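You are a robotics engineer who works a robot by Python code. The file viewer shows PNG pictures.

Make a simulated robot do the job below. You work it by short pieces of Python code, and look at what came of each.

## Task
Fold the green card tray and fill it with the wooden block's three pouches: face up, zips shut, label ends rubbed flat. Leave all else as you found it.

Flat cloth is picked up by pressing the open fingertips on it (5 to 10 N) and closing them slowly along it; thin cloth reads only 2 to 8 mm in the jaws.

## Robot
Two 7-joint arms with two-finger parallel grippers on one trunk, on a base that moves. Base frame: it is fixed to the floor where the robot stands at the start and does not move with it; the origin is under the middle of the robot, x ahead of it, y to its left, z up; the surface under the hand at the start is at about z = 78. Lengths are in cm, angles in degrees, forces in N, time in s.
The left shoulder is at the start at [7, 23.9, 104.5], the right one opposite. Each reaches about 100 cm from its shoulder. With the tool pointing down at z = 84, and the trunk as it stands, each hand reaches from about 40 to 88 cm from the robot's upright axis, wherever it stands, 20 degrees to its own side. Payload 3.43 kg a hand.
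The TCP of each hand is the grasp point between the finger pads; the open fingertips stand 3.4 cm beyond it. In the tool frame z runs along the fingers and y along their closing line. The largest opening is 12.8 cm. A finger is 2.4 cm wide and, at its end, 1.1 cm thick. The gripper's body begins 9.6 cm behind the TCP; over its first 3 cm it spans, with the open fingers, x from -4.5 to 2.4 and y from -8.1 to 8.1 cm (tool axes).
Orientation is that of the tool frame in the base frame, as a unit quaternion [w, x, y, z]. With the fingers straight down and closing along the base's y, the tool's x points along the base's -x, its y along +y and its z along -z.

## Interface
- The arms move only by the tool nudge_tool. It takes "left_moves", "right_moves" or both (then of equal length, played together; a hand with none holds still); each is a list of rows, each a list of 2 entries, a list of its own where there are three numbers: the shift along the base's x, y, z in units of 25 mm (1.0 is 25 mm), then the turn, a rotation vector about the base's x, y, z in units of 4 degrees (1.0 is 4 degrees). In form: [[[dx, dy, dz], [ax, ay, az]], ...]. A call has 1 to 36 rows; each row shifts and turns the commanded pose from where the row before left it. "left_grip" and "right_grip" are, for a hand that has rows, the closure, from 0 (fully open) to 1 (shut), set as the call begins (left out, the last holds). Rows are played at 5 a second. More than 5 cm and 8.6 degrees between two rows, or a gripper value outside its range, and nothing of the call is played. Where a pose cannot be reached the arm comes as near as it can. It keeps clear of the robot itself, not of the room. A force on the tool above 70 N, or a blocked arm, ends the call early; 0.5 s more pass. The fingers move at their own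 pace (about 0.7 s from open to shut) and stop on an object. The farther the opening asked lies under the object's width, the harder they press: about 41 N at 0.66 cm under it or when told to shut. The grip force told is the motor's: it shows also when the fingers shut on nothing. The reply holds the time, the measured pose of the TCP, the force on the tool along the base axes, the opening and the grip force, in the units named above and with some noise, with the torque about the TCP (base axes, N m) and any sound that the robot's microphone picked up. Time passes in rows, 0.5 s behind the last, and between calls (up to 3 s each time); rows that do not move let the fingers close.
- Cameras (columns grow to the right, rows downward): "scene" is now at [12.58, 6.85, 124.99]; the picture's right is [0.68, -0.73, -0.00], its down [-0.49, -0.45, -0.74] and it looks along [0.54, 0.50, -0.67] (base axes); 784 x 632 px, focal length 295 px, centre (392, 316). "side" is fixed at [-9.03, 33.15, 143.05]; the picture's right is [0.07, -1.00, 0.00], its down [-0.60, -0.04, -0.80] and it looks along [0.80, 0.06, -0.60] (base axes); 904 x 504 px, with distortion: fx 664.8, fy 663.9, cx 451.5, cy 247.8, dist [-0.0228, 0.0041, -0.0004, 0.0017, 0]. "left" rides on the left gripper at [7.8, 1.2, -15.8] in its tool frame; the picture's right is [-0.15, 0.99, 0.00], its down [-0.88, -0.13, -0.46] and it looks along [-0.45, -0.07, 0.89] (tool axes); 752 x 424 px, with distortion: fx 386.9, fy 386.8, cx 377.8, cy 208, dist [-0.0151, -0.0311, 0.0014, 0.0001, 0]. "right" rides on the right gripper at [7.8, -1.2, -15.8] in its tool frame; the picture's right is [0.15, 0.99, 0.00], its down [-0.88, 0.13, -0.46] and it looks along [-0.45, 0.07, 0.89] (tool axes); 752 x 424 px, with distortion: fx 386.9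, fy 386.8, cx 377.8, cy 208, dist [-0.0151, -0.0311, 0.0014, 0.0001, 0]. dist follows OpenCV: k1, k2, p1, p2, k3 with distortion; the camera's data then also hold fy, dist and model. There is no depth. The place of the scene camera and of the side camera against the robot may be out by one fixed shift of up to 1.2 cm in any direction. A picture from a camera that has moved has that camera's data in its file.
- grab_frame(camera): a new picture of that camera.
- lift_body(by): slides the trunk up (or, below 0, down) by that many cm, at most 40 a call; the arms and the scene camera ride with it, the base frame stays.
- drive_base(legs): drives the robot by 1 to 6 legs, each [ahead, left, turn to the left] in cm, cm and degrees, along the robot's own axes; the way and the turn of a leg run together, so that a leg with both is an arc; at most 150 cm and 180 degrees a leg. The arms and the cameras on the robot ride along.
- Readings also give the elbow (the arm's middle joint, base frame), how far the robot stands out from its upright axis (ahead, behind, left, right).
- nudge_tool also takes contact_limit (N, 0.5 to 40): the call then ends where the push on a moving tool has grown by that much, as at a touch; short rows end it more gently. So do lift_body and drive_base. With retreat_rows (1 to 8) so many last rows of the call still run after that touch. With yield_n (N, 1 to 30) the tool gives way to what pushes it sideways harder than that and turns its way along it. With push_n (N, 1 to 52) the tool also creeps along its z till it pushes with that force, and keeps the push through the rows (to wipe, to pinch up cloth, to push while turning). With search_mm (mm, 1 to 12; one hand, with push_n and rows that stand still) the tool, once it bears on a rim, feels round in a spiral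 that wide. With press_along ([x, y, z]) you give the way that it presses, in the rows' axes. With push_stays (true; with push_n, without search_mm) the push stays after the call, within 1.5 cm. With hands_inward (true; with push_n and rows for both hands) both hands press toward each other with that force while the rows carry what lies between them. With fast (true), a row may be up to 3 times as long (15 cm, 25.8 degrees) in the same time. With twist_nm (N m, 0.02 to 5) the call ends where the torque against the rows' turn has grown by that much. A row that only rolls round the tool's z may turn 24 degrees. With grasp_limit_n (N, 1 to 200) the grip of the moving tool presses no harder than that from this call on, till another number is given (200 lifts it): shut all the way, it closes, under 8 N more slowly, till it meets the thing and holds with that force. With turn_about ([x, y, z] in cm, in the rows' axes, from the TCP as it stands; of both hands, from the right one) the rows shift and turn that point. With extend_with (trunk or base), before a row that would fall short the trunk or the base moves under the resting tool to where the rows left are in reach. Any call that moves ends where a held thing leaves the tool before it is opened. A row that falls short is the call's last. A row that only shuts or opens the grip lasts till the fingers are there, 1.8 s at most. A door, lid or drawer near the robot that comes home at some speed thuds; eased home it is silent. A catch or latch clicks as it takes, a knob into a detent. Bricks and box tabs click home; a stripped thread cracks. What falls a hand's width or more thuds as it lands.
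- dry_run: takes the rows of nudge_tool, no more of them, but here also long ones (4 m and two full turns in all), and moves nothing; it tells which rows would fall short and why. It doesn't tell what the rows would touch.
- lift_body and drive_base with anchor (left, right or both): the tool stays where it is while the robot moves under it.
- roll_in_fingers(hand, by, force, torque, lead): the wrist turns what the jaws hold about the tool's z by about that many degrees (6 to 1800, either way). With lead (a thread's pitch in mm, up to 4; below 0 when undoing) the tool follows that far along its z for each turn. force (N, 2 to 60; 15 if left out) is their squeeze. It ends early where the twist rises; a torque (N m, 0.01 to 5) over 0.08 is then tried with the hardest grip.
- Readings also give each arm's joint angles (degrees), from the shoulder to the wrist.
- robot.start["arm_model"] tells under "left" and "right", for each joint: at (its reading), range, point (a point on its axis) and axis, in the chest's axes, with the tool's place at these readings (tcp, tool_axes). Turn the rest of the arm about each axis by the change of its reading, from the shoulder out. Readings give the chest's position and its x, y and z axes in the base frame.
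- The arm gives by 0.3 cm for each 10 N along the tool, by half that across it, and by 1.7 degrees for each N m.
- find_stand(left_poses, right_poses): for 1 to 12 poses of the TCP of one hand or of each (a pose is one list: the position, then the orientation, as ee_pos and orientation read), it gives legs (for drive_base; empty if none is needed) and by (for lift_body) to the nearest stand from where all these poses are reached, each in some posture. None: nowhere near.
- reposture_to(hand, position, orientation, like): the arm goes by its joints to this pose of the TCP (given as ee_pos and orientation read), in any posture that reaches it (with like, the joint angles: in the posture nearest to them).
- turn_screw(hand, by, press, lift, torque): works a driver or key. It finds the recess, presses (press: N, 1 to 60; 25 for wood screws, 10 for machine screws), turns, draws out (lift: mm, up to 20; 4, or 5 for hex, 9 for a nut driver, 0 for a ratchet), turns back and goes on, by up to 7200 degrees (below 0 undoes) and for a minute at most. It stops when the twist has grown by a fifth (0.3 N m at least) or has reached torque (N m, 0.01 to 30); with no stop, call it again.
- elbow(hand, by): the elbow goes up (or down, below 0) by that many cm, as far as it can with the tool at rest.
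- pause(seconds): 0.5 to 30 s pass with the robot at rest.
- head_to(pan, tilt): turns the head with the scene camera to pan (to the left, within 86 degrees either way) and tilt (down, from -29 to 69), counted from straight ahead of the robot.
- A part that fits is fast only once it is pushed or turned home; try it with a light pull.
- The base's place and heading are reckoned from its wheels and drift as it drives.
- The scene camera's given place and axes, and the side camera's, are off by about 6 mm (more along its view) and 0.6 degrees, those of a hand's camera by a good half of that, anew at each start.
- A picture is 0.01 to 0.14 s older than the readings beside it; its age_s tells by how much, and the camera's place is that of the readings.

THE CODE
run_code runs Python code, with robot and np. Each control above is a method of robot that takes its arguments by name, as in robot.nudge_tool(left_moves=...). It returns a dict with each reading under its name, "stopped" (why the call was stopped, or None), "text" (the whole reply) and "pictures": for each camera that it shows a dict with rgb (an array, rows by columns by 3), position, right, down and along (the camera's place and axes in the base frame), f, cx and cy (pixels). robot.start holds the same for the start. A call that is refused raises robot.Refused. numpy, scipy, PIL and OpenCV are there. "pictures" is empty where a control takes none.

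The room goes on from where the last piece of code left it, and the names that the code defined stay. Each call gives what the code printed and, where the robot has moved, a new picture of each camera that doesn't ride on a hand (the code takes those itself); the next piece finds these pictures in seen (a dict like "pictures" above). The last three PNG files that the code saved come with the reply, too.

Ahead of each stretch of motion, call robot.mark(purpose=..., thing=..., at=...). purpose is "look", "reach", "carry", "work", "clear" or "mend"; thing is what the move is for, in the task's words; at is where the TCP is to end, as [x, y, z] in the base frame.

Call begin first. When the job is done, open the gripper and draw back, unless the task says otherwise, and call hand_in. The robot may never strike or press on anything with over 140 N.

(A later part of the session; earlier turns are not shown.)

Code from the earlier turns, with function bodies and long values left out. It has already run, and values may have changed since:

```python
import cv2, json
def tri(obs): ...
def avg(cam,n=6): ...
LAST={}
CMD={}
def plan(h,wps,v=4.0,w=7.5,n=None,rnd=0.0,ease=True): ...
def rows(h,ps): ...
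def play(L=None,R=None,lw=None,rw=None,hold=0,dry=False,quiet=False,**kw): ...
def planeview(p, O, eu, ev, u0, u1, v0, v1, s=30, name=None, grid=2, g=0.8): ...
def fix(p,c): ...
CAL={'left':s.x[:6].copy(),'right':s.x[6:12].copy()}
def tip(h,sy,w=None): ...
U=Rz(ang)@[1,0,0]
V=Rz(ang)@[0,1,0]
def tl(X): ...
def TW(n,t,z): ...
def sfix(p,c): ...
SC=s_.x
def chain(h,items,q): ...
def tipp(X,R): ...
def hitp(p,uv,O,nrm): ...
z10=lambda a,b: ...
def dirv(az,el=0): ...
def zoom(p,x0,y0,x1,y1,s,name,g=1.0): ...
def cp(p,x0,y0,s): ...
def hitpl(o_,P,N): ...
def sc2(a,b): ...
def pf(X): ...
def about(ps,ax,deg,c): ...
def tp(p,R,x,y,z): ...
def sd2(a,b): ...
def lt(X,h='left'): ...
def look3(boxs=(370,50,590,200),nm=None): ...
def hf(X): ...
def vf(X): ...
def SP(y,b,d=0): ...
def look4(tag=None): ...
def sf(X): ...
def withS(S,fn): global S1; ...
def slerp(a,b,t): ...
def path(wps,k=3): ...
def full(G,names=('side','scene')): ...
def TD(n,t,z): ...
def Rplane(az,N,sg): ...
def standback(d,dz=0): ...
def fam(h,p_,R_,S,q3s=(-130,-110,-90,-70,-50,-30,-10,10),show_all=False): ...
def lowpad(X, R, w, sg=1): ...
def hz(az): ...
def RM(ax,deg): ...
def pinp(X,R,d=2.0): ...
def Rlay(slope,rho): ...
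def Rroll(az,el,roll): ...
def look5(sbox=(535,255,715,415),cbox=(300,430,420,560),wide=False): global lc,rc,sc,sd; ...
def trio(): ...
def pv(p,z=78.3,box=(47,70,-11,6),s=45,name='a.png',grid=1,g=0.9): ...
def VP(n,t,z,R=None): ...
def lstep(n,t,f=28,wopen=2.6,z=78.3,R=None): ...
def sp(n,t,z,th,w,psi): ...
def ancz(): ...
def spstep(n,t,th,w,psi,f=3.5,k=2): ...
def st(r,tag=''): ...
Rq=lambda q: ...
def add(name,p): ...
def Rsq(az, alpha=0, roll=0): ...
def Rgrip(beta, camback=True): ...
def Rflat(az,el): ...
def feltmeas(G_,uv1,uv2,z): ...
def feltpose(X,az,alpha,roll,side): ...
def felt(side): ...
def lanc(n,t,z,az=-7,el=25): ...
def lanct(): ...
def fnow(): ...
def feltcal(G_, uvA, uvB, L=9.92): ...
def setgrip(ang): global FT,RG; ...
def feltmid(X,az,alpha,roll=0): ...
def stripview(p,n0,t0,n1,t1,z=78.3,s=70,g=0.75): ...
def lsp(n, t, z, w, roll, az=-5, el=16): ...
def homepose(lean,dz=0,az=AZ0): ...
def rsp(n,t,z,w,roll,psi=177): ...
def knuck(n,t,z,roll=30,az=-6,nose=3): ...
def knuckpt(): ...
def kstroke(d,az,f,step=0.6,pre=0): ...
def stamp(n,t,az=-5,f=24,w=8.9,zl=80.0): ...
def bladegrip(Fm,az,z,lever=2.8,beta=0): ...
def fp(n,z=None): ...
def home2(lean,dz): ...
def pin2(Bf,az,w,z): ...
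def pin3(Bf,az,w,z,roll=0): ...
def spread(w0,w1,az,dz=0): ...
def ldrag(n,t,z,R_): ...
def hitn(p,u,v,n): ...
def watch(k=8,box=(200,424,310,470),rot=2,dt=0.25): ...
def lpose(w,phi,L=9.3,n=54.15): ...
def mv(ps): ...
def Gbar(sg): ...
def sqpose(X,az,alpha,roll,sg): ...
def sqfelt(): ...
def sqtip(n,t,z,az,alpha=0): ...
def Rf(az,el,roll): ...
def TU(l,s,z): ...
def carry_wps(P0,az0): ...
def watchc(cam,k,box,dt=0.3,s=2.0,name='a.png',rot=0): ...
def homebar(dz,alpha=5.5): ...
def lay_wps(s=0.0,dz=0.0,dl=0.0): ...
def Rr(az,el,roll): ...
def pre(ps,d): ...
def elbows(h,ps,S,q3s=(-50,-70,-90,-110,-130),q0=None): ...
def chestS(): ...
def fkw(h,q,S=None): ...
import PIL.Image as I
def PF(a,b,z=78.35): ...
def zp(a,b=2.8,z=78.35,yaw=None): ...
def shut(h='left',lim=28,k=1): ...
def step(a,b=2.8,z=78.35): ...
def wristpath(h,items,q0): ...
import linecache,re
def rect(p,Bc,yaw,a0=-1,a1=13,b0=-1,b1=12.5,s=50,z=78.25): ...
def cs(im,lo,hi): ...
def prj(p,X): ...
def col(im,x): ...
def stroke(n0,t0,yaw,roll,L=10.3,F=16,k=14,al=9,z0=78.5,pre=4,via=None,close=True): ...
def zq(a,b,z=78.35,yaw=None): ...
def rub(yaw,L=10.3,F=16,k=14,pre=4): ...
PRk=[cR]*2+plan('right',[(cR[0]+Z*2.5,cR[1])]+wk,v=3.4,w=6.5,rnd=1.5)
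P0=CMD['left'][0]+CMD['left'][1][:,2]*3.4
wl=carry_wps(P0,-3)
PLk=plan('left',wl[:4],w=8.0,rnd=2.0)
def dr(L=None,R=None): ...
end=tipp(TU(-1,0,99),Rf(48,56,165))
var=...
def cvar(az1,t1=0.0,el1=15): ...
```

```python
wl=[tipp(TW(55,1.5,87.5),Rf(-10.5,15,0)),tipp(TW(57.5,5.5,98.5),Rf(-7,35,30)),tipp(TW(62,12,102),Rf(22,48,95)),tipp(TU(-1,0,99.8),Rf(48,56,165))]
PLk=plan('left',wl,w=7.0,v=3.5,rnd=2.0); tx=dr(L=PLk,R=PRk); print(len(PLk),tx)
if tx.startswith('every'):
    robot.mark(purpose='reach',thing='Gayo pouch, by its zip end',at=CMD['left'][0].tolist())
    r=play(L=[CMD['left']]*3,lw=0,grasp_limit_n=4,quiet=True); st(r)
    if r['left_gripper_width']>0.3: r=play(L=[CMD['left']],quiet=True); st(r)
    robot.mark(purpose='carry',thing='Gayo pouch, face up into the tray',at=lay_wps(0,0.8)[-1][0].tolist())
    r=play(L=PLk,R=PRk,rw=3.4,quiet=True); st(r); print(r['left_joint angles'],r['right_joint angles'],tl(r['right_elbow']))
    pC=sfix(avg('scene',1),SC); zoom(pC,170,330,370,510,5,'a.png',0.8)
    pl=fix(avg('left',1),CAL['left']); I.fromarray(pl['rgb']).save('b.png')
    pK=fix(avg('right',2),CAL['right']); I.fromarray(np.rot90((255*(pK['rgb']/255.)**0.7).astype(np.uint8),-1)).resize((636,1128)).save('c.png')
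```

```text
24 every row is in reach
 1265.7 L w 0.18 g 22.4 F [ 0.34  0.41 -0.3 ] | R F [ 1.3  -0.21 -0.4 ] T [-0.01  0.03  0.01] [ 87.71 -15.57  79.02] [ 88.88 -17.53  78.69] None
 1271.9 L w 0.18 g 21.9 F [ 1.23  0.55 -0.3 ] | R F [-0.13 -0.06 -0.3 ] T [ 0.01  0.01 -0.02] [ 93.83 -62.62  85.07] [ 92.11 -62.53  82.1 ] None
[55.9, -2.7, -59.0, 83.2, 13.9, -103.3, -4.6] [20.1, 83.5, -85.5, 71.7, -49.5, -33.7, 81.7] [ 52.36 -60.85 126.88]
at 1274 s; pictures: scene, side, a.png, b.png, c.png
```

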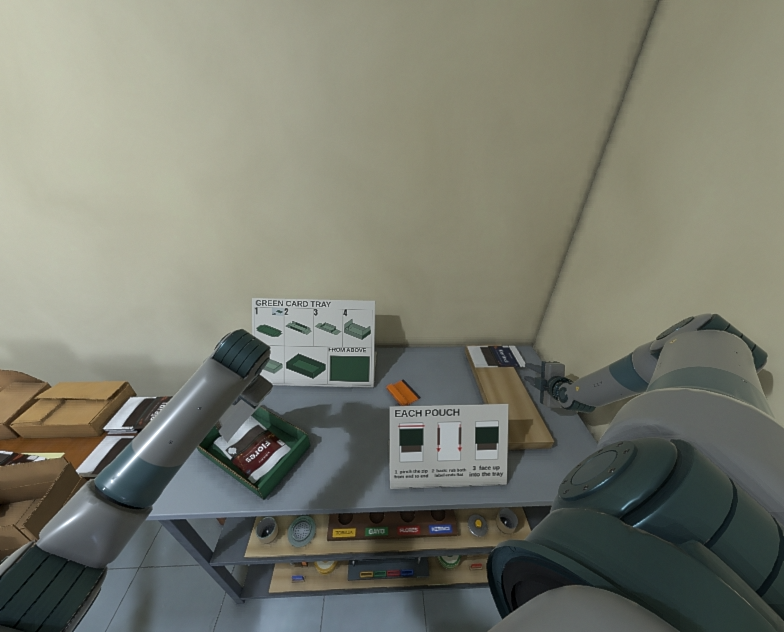

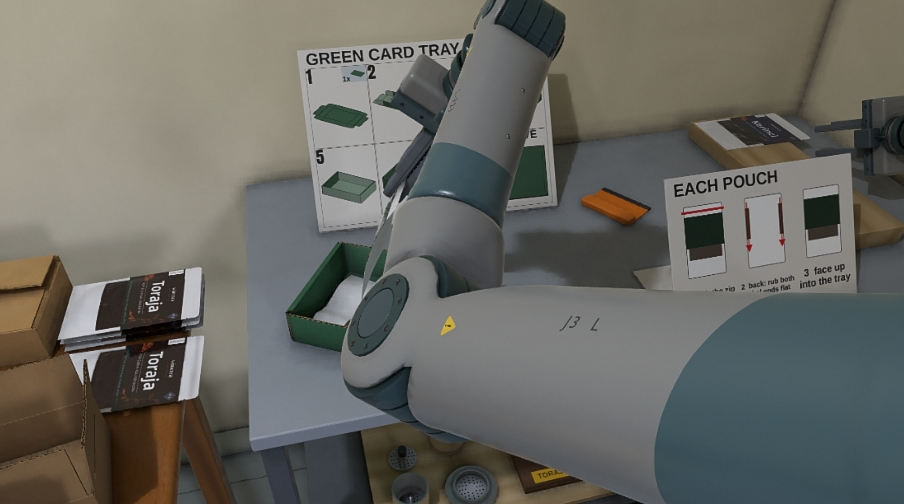

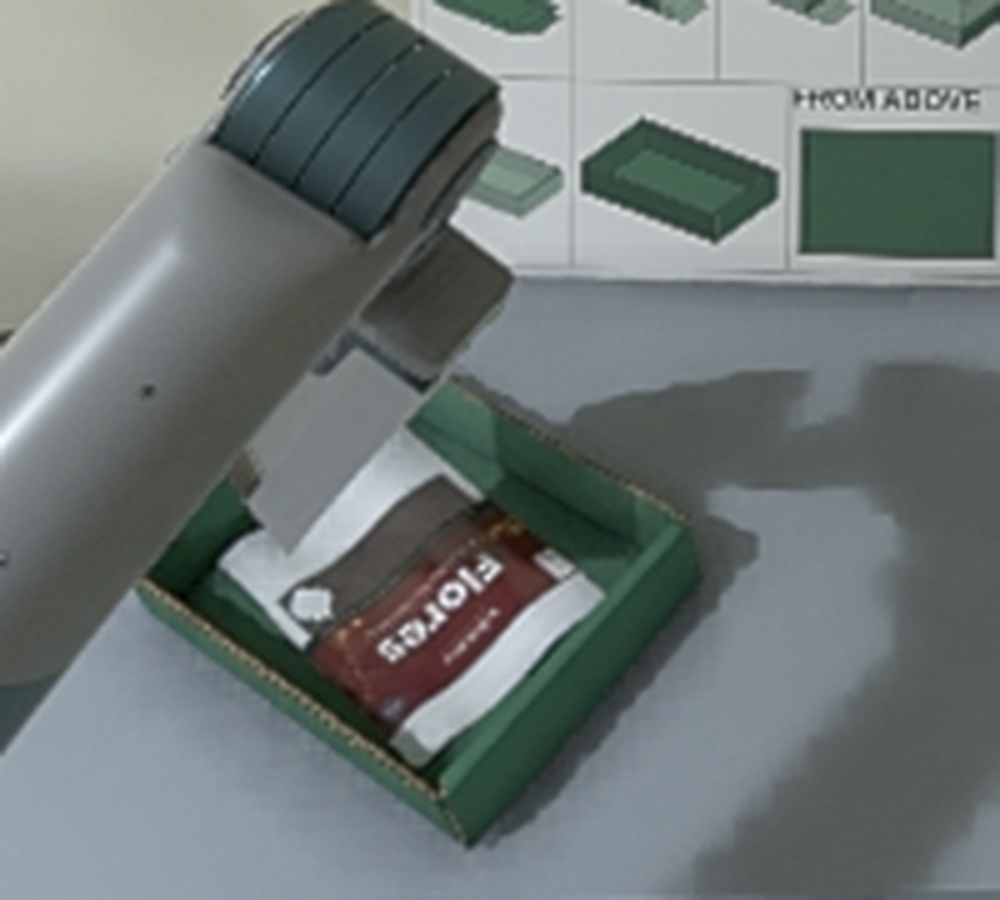

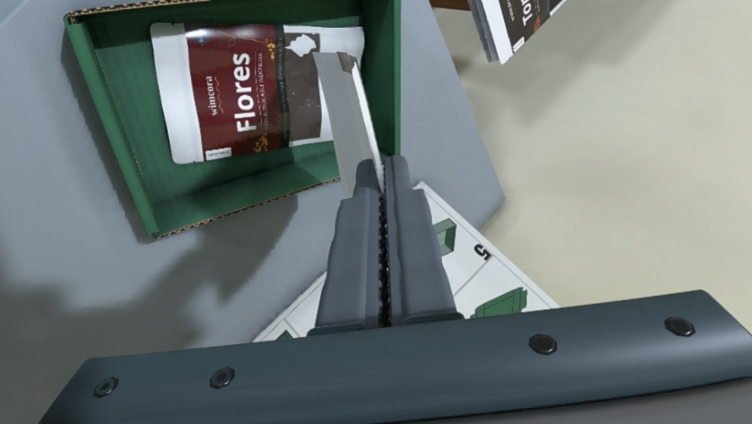

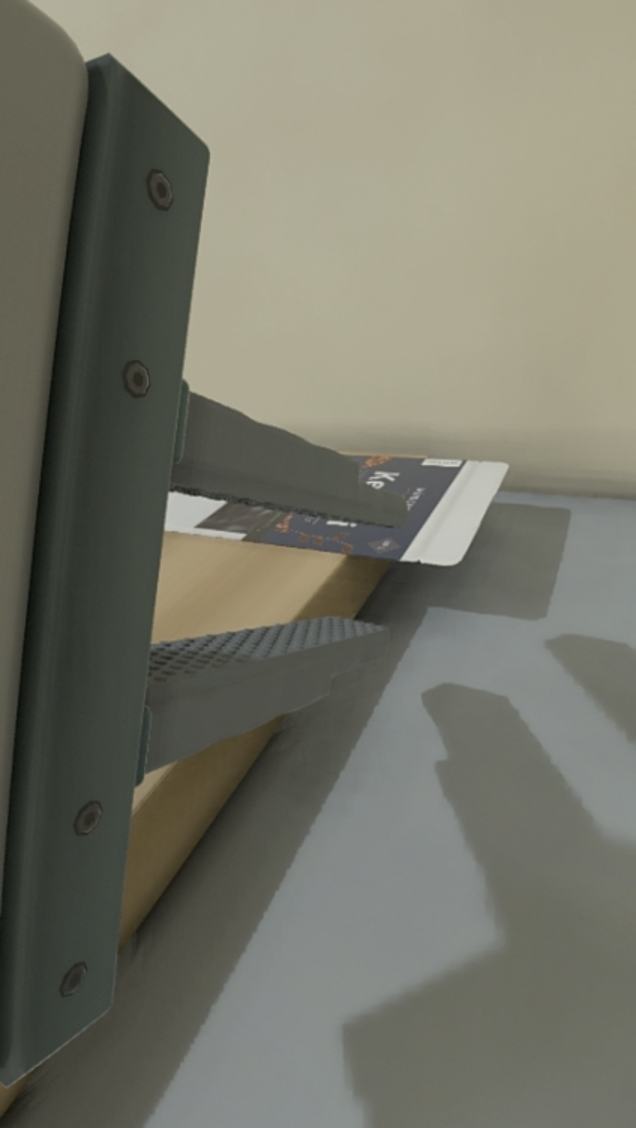

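```python
X,e=tri([(pC,228,440.6),(pl,314,53)])
def lsz(X): d=np.array(X)-TU(0,0,0); return np.array([d@V,-d@U,X[2]]).round(2)
print(lsz(X),e,lsz(tip('left',0)))
dlf=lsz(X)[0]-lsz(tip('left',0))[0]; dzf=lsz(tip('left',0))[2]-X[2]; print(dlf,dzf)
l0=float(np.clip(9.3-dlf,0.6,4.5)); print(l0)
wl2=[tipp(TU(l0,0,79.6+dzf+0.8),Rf(58.4,55,180)),tipp(TU(min(l0,2.4),0,92),Rf(58.4,54,180)),tipp(TU(-1.2,0,88.5),Rf(58.4,53,180)),tipp(TU(-3.6,0,85.1),Rf(58.4,53,180)),tipp(TU(-4.9,0,81.5),Rf(58.4,53,180))]
PL=plan('left',wl2,v=1.8,rnd=1.0); tx=dr(L=PL); print(tx)
if tx.startswith('every') and max(e)<0.8:
    r=play(L=PL,quiet=True); st(r); print(r['left_joint angles'],lsz(tip('left',0)))
    pC=sfix(avg('scene',1),SC); zoom(pC,170,360,340,510,6,'a.png',0.8)
    pl=fix(avg('left',1),CAL['left']); I.fromarray((255*(pl['rgb']/255.)**0.7).astype(np.uint8)).resize((1128,636)).save('b.png')
```

```text
[ 2.47  4.12 85.98] [0.22, 0.22] [-1.1   0.18 99.89]
3.5700000000000003 13.913161499088744
4.5
every row is in reach
 1280.9 L w 0.17 g 21.8 F [ 0.48 -0.47  0.3 ] | R F [0.28 0.22 0.8 ] T [-0.03 -0.03 -0.01] [ 93.87 -62.64  85.05] [ 92.15 -62.54  82.09] None
[45.8, -7.1, -71.5, 66.0, 3.4, -89.2, -0.4] [-5.3   0.05 81.61]
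at 1282 s; pictures: scene, side, a.png, b.png
```

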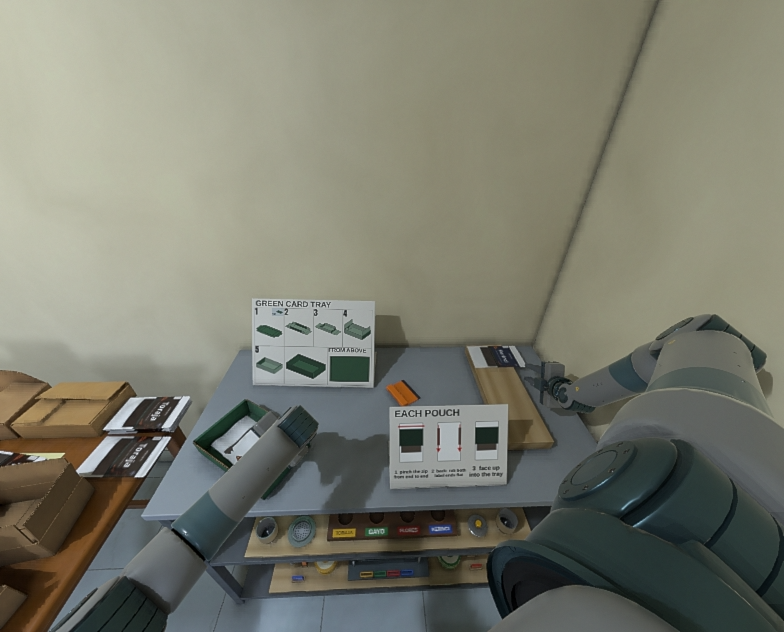

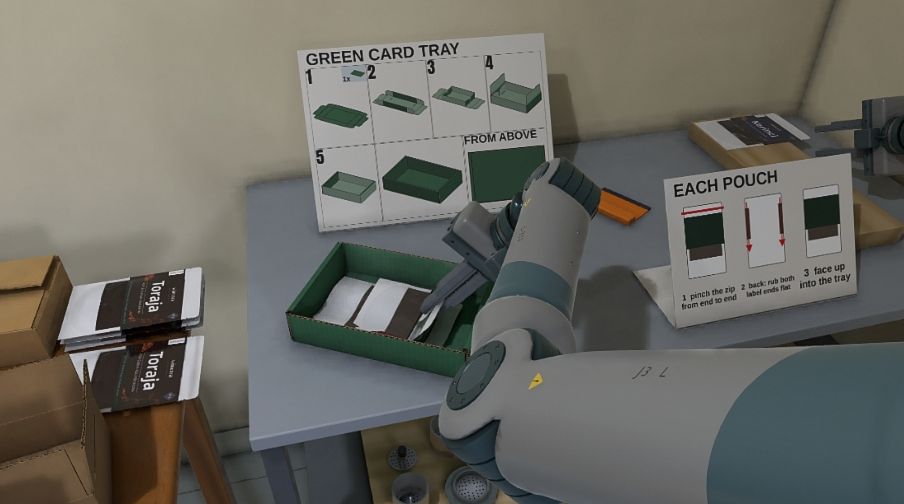

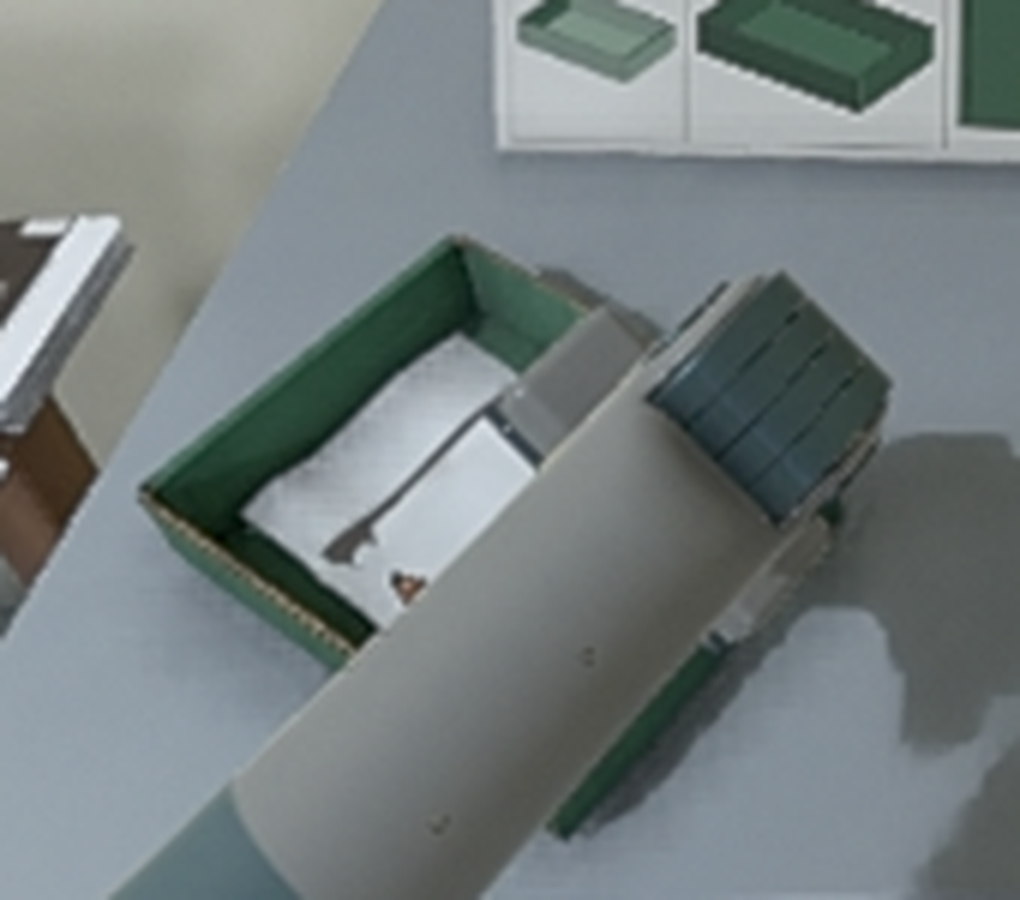

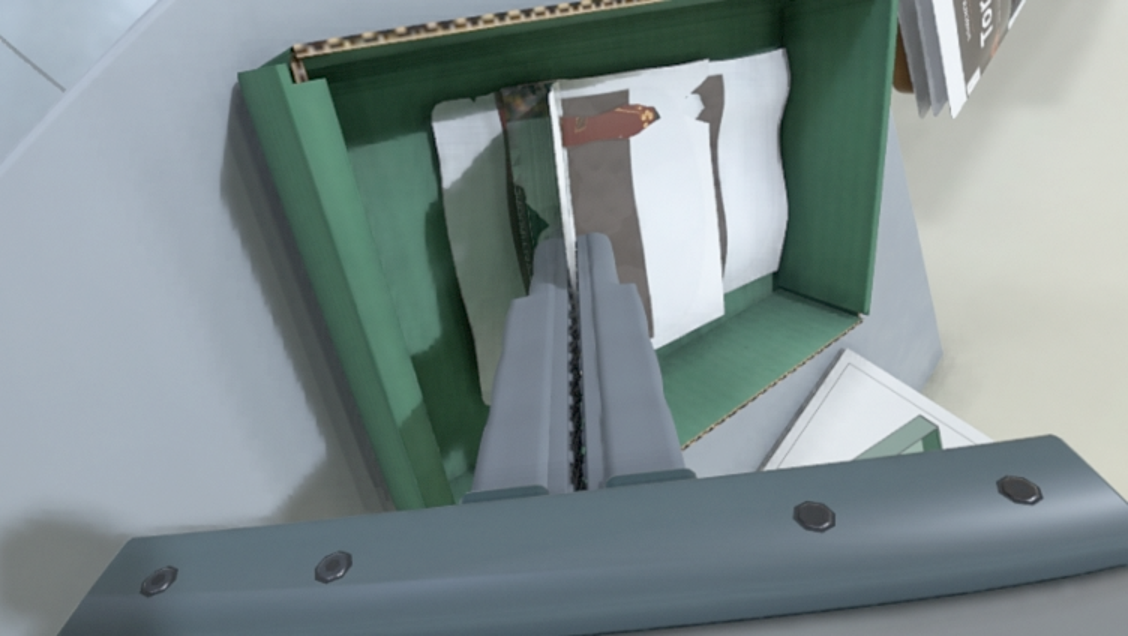

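```python
up=[tipp(TU(-4.0,0,86),Rf(58.4,53,180)),tipp(TU(-1,0,91.5),Rf(58.4,50,180)),tipp(TU(2.5,0,95.3),Rf(58.4,47,180)),tipp(TU(5.3,0,95.6),Rf(58.4,45,180))]
PL=plan('left',up,v=2.0,rnd=1.0); tx=dr(L=PL); print(tx)
robot.mark(purpose='mend',thing='Gayo pouch, straighten it',at=up[-1][0].tolist())
r=play(L=PL,quiet=True); st(r); print(r['left_joint angles'],lsz(tip('left',0)))
pC=sfix(avg('scene',1),SC); zoom(pC,170,350,340,500,6,'a.png',0.8)
pl=fix(avg('left',1),CAL['left']); I.fromarray((255*(pl['rgb']/255.)**0.7).astype(np.uint8)).resize((1128,636)).save('b.png')
pS=avg('side',1); zoom(pS,270,150,520,390,4,'c.png',0.8)
```

```text
every row is in reach
 1288.3 L w 0.17 g 22.1 F [-0.26  0.19 -0.2 ] | R F [ 0.1  -0.03 -0.3 ] T [-0.02 -0.03 -0.02] [ 93.88 -62.63  85.05] [ 92.16 -62.54  82.09] None
[57.2, -4.1, -67.5, 69.1, 5.3, -93.5, -7.4] [ 5.09  0.19 95.81]
at 1290 s; pictures: scene, side, a.png, b.png, c.png
```

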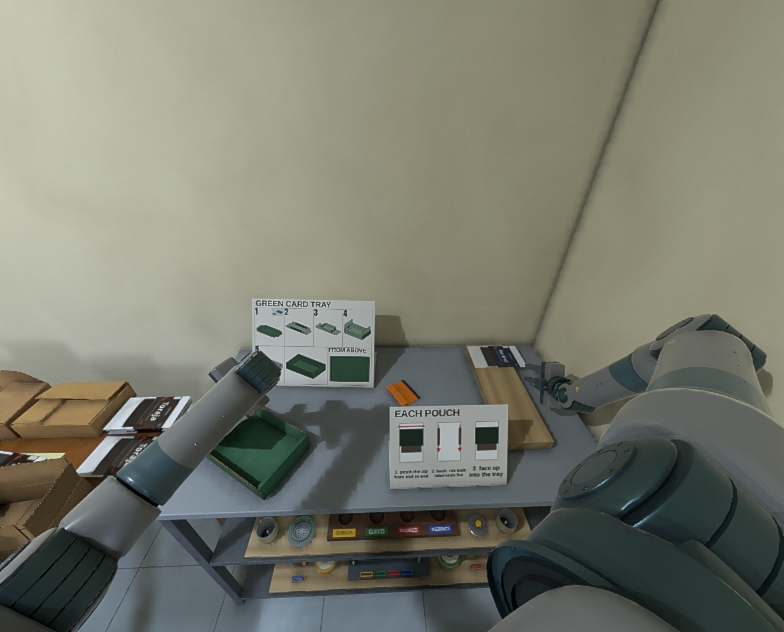

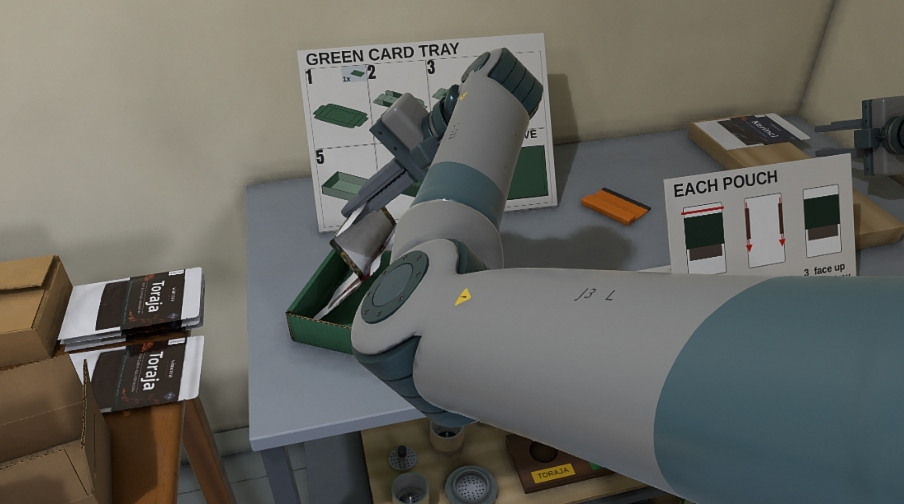

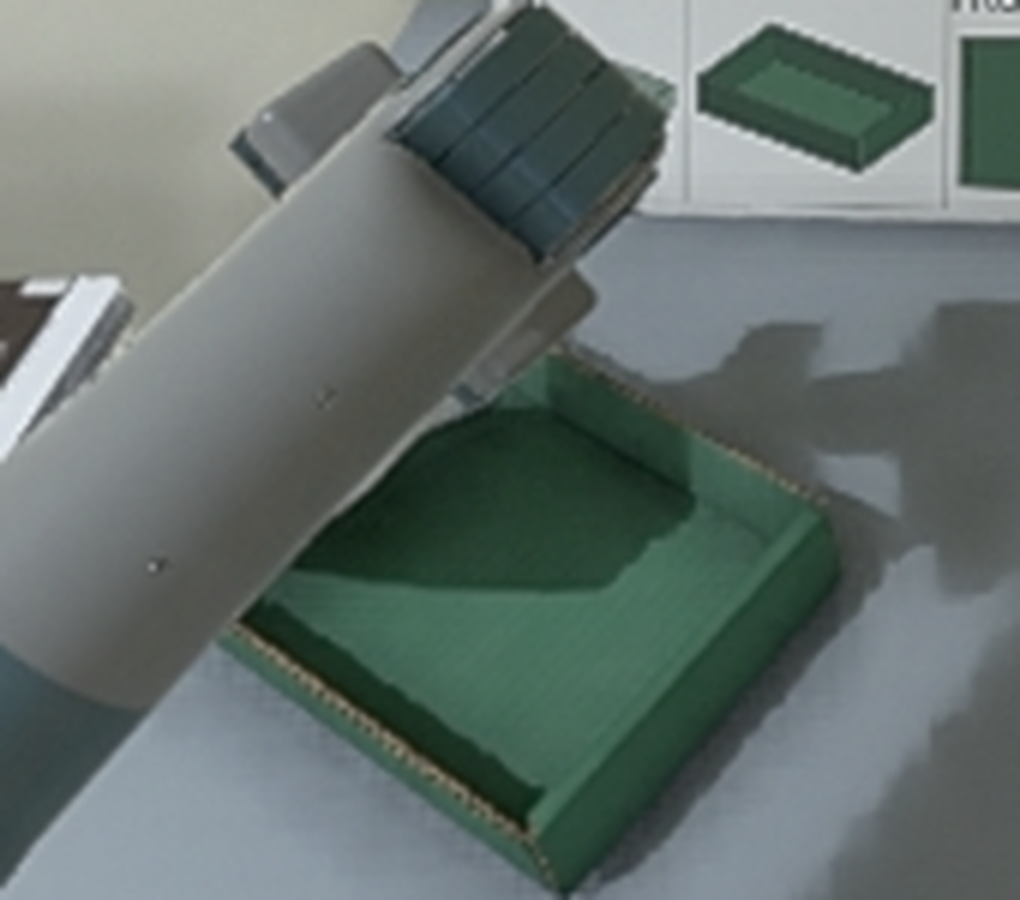

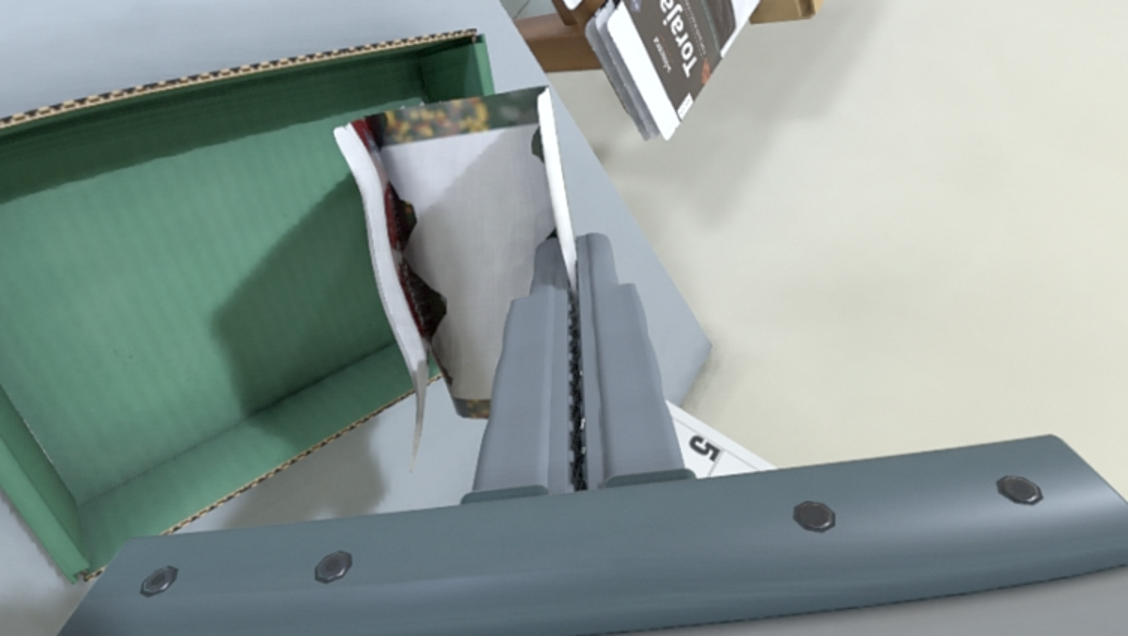

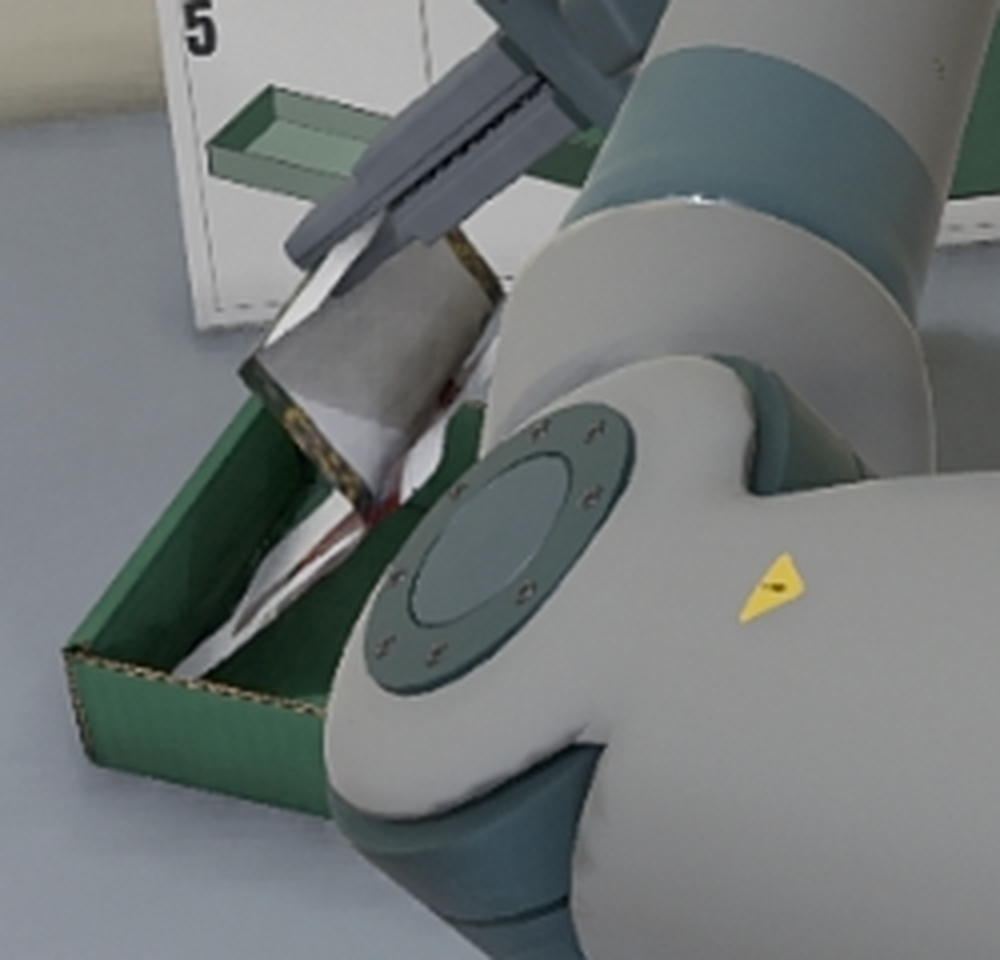

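```python
print(LAST['clock'],lsz(tip('left',0)),LAST['left_gripper_width'])
pl=fix(avg('left',3),CAL['left']); I.fromarray((255*(pl['rgb']/255.)**0.7).astype(np.uint8)).resize((1504,848),I.LANCZOS).save('a.png')
pS=avg('side',4); zoom(pS,280,170,430,350,6,'b.png',0.75)
pC=sfix(avg('scene',3),SC); zoom(pC,170,350,340,500,6,'c.png',0.8)
```

```text
1288.3 [ 5.09  0.19 95.81] 0.17
at 1297 s; pictures: a.png, b.png, c.png
```

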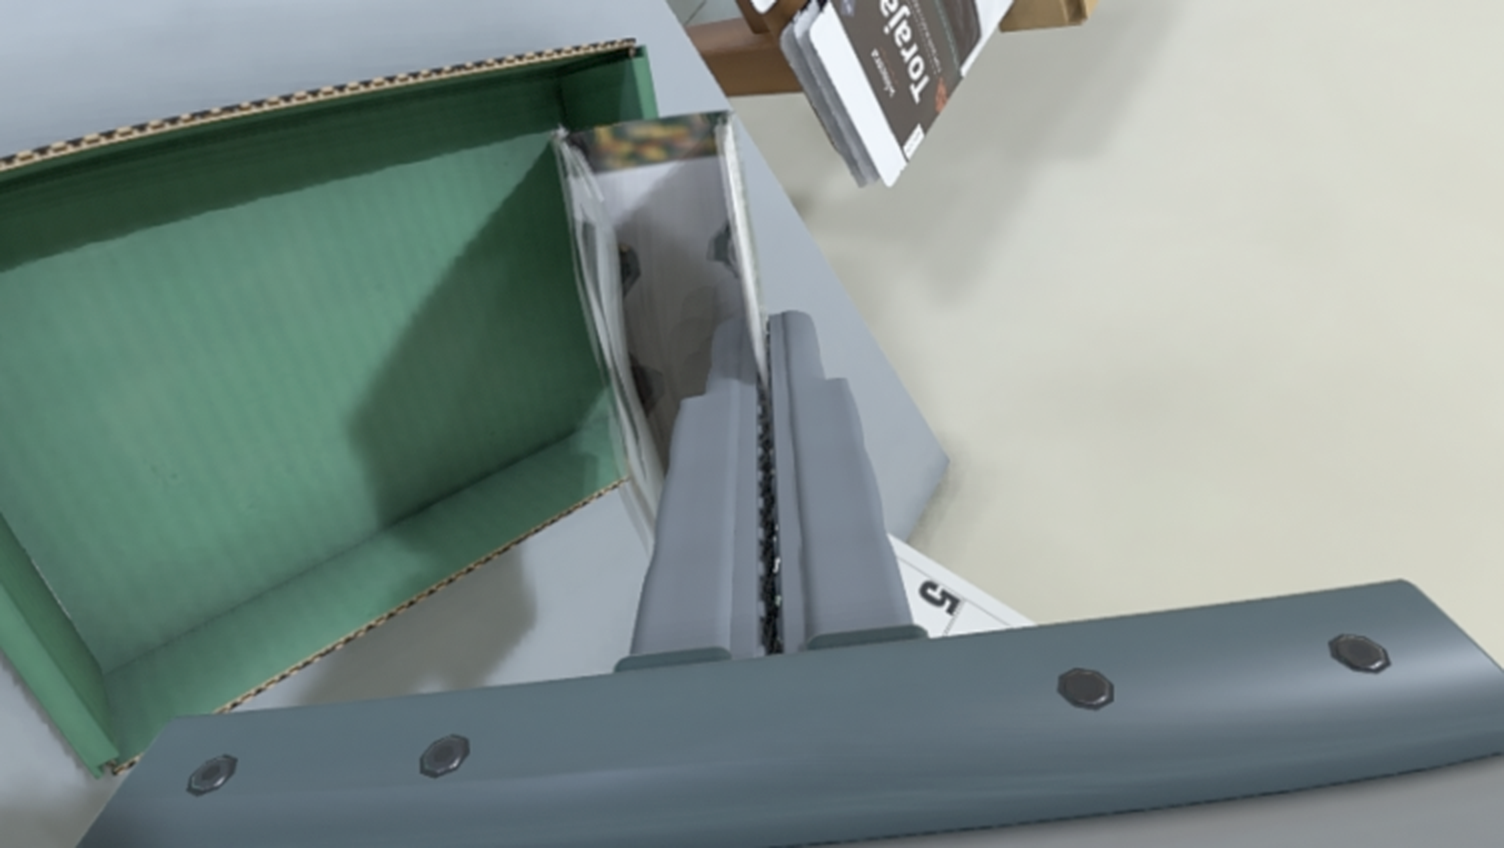

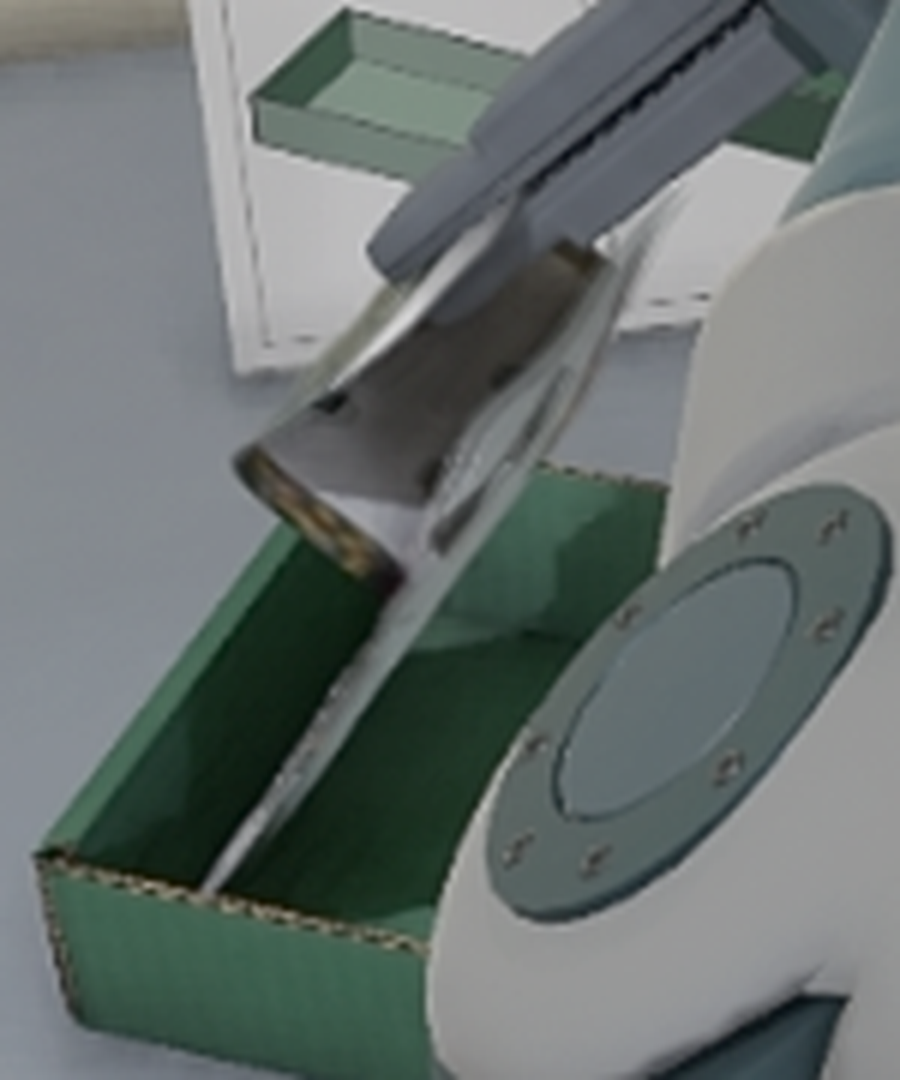

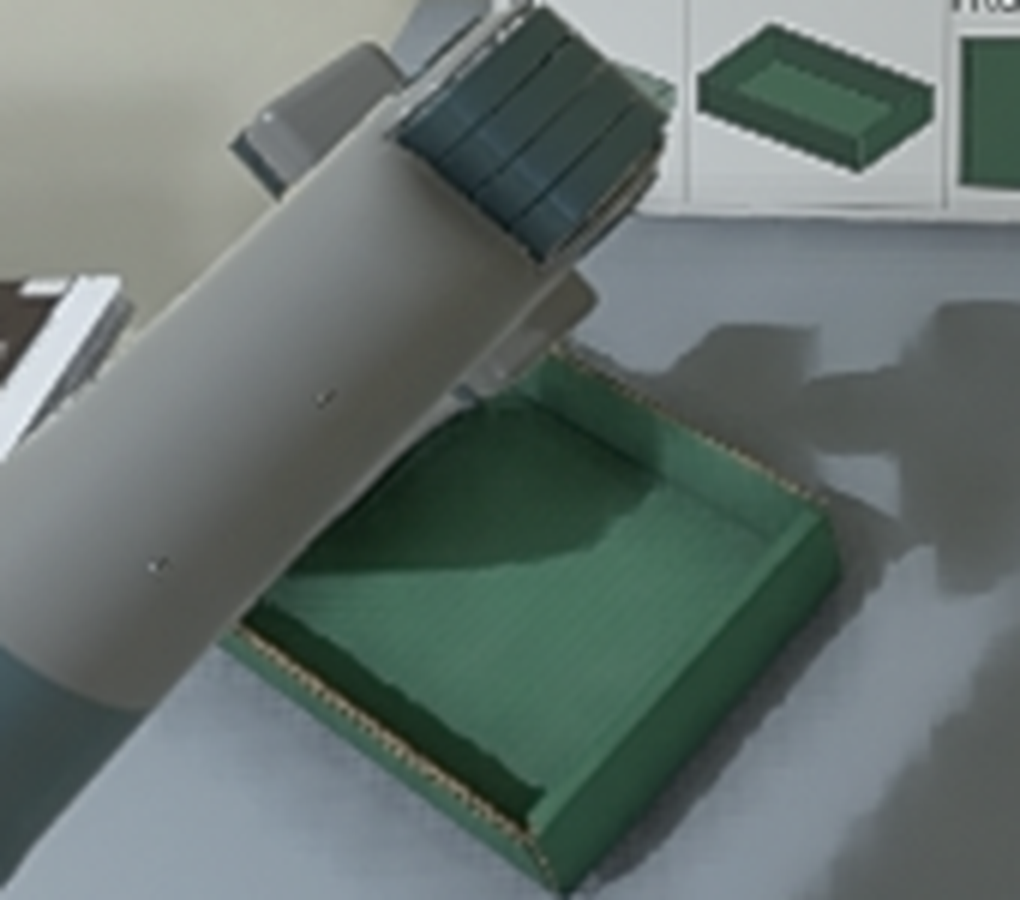

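```python
dn=[tipp(TU(1,0,93.8),Rf(58.4,50,180)),tipp(TU(-3.3,0,89.3),Rf(58.4,58,180)),tipp(TU(-6.5,0,84.3),Rf(58.4,66,180))]
PL=plan('left',dn,v=1.8,rnd=1.0); tx=dr(L=PL); print(tx)
robot.mark(purpose='mend',thing='Gayo and Flores pouches, back into the tray',at=dn[-1][0].tolist())
r=play(L=PL,quiet=True); st(r); print(r['left_joint angles'],lsz(tip('left',0)))
pl=fix(avg('left',1),CAL['left']); I.fromarray((255*(pl['rgb']/255.)**0.7).astype(np.uint8)).resize((1504,848),I.LANCZOS).save('a.png')
pS=avg('side',1); zoom(pS,280,220,510,385,6,'b.png',0.75)
```

```text
every row is in reach
 1303.1 L w 0.15 g 21.2 F [-0.48  0.15  0.1 ] | R F [-0.69 -0.83 -0.1 ] T [ 0.04 -0.    0.02] [ 93.88 -62.64  85.06] [ 92.16 -62.54  82.1 ] None
[47.6, -6.9, -62.6, 68.6, 14.6, -94.8, -8.2] [-6.64  0.24 84.36]
at 1304 s; pictures: scene, side, a.png, b.png
```

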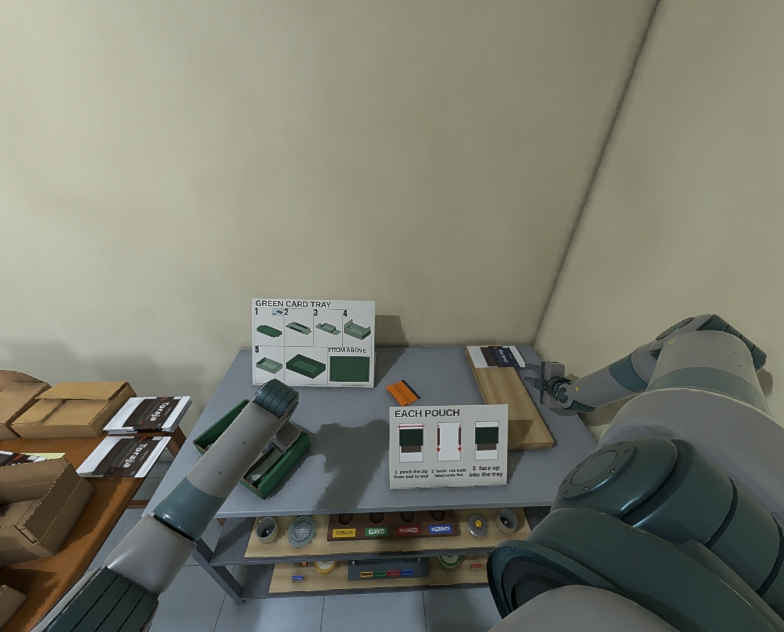

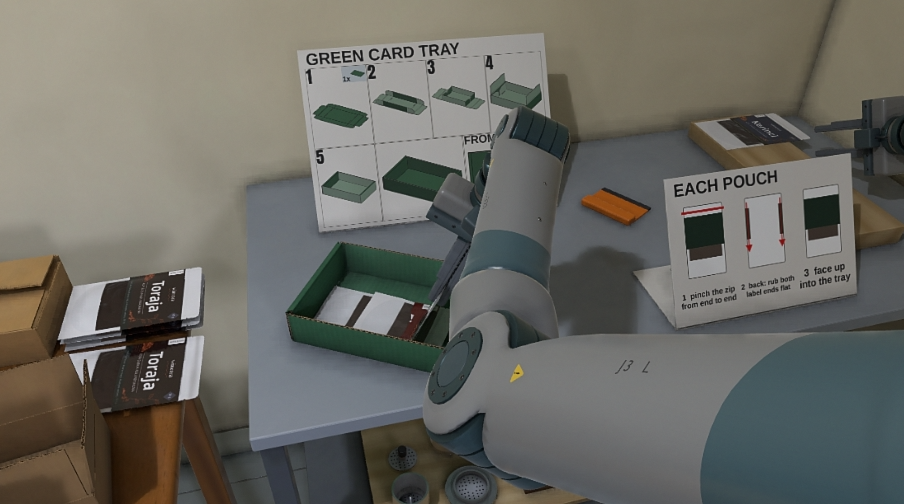

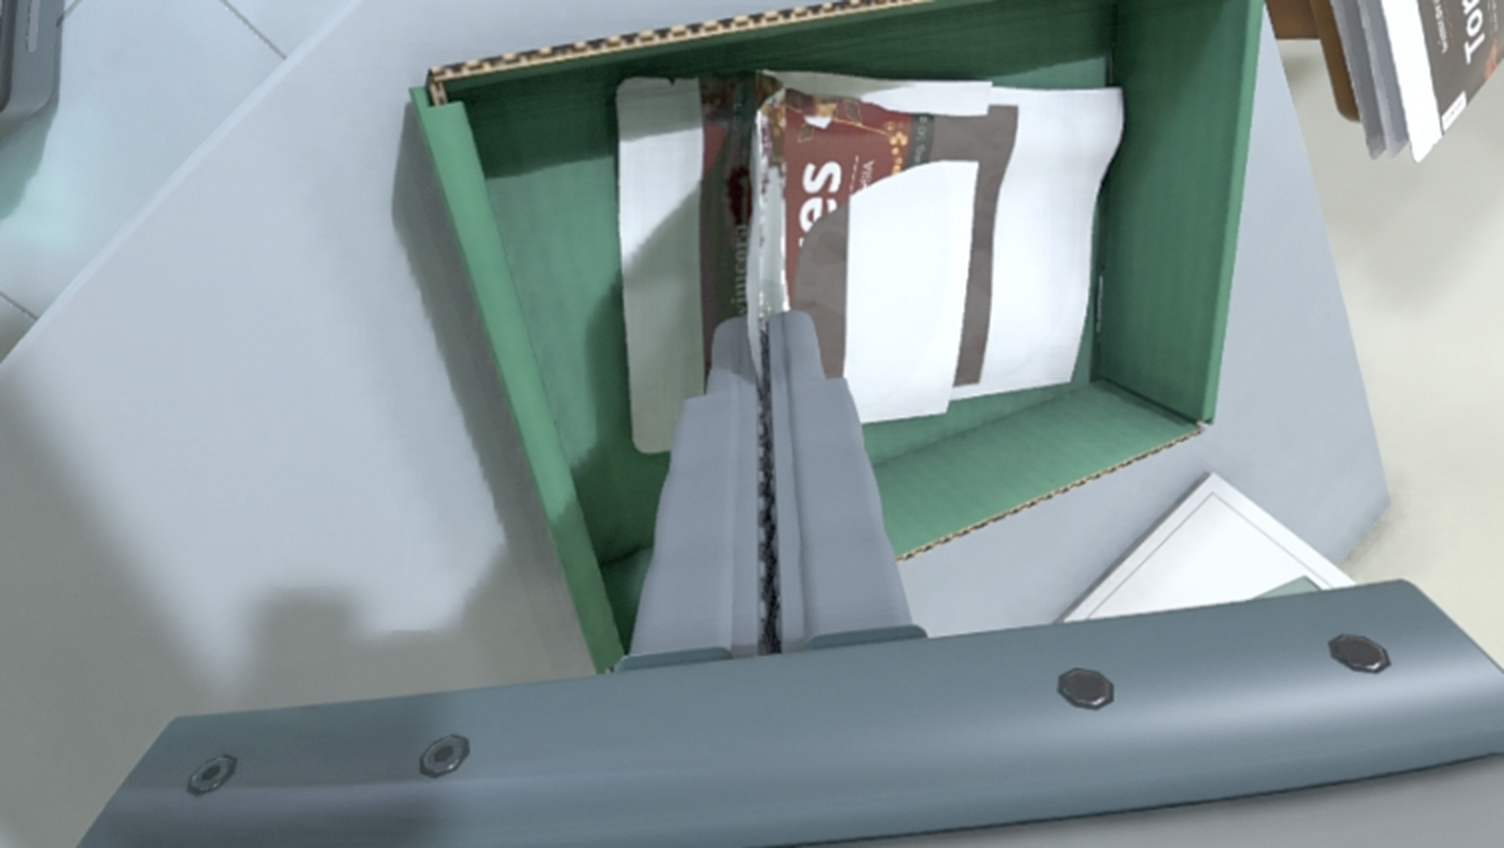

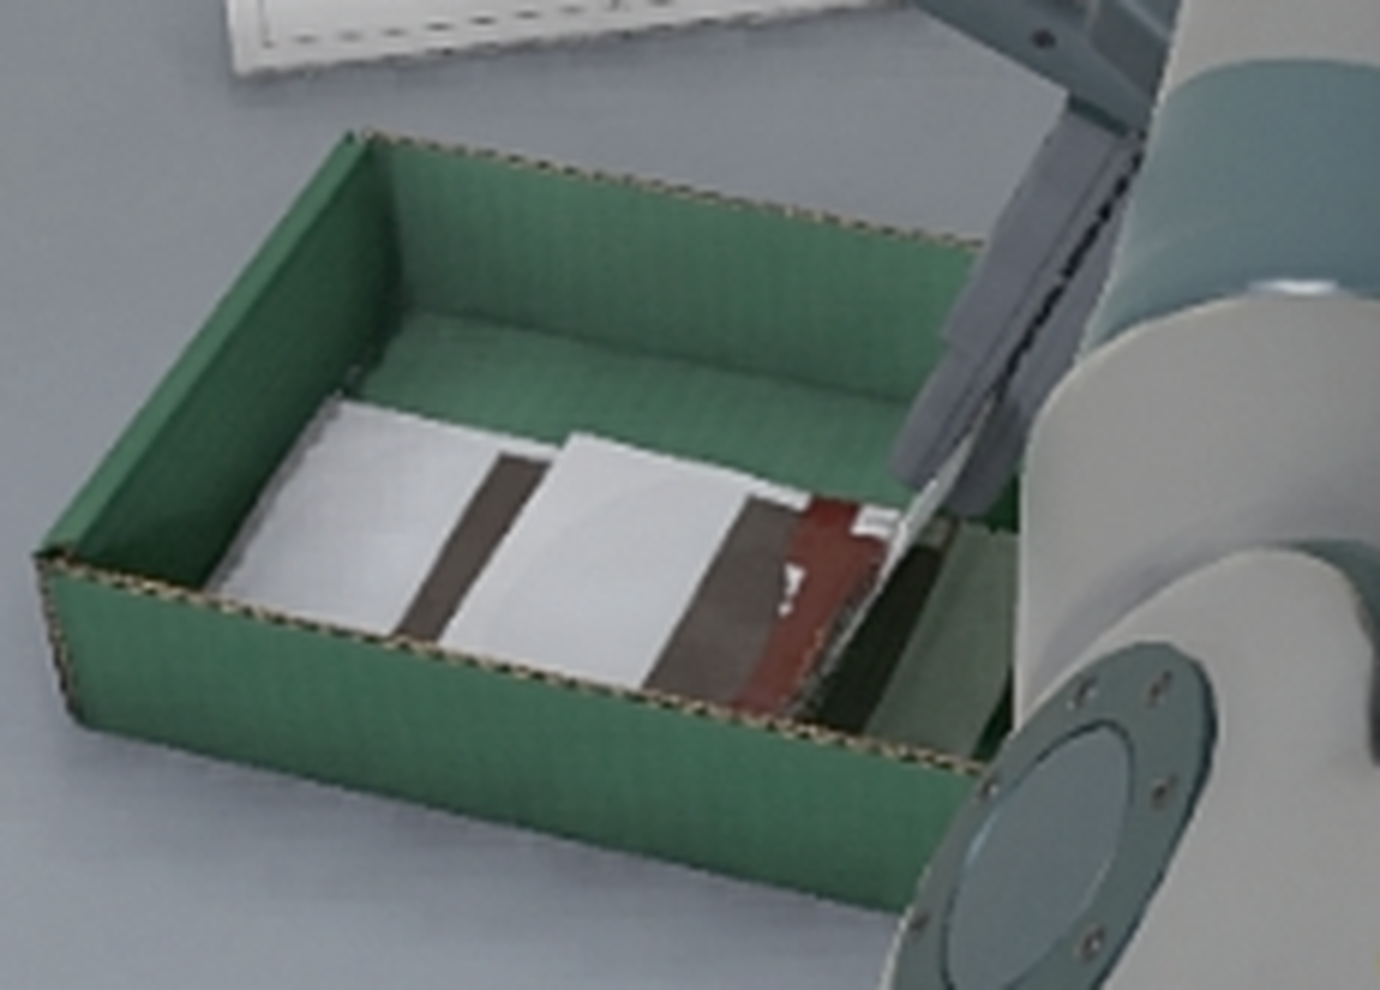

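```python
ims=[]
for i in range(4):
    g_=robot.grab_frame(camera='left'); p=g_['pictures']['left']; print(g_.get('clock'),g_['text'][:80])
    ims.append(cv2.resize((255*(p['rgb'][10:260,280:600]/255.)**0.7).astype(np.uint8),None,fx=2.2,fy=2.2,interpolation=cv2.INTER_CUBIC))
I.fromarray(np.vstack([np.hstack(ims[:2]),np.hstack(ims[2:])])).save('a.png')
pl=fix(p,CAL['left']); O=TU(0,0,78.6)
planeview(pl,O,V,-U,-14,14,-10,10,s=30,name='b.png',grid=2)
```

```text
None taken
None taken
None taken
None taken
at 1309 s; pictures: a.png, b.png
```

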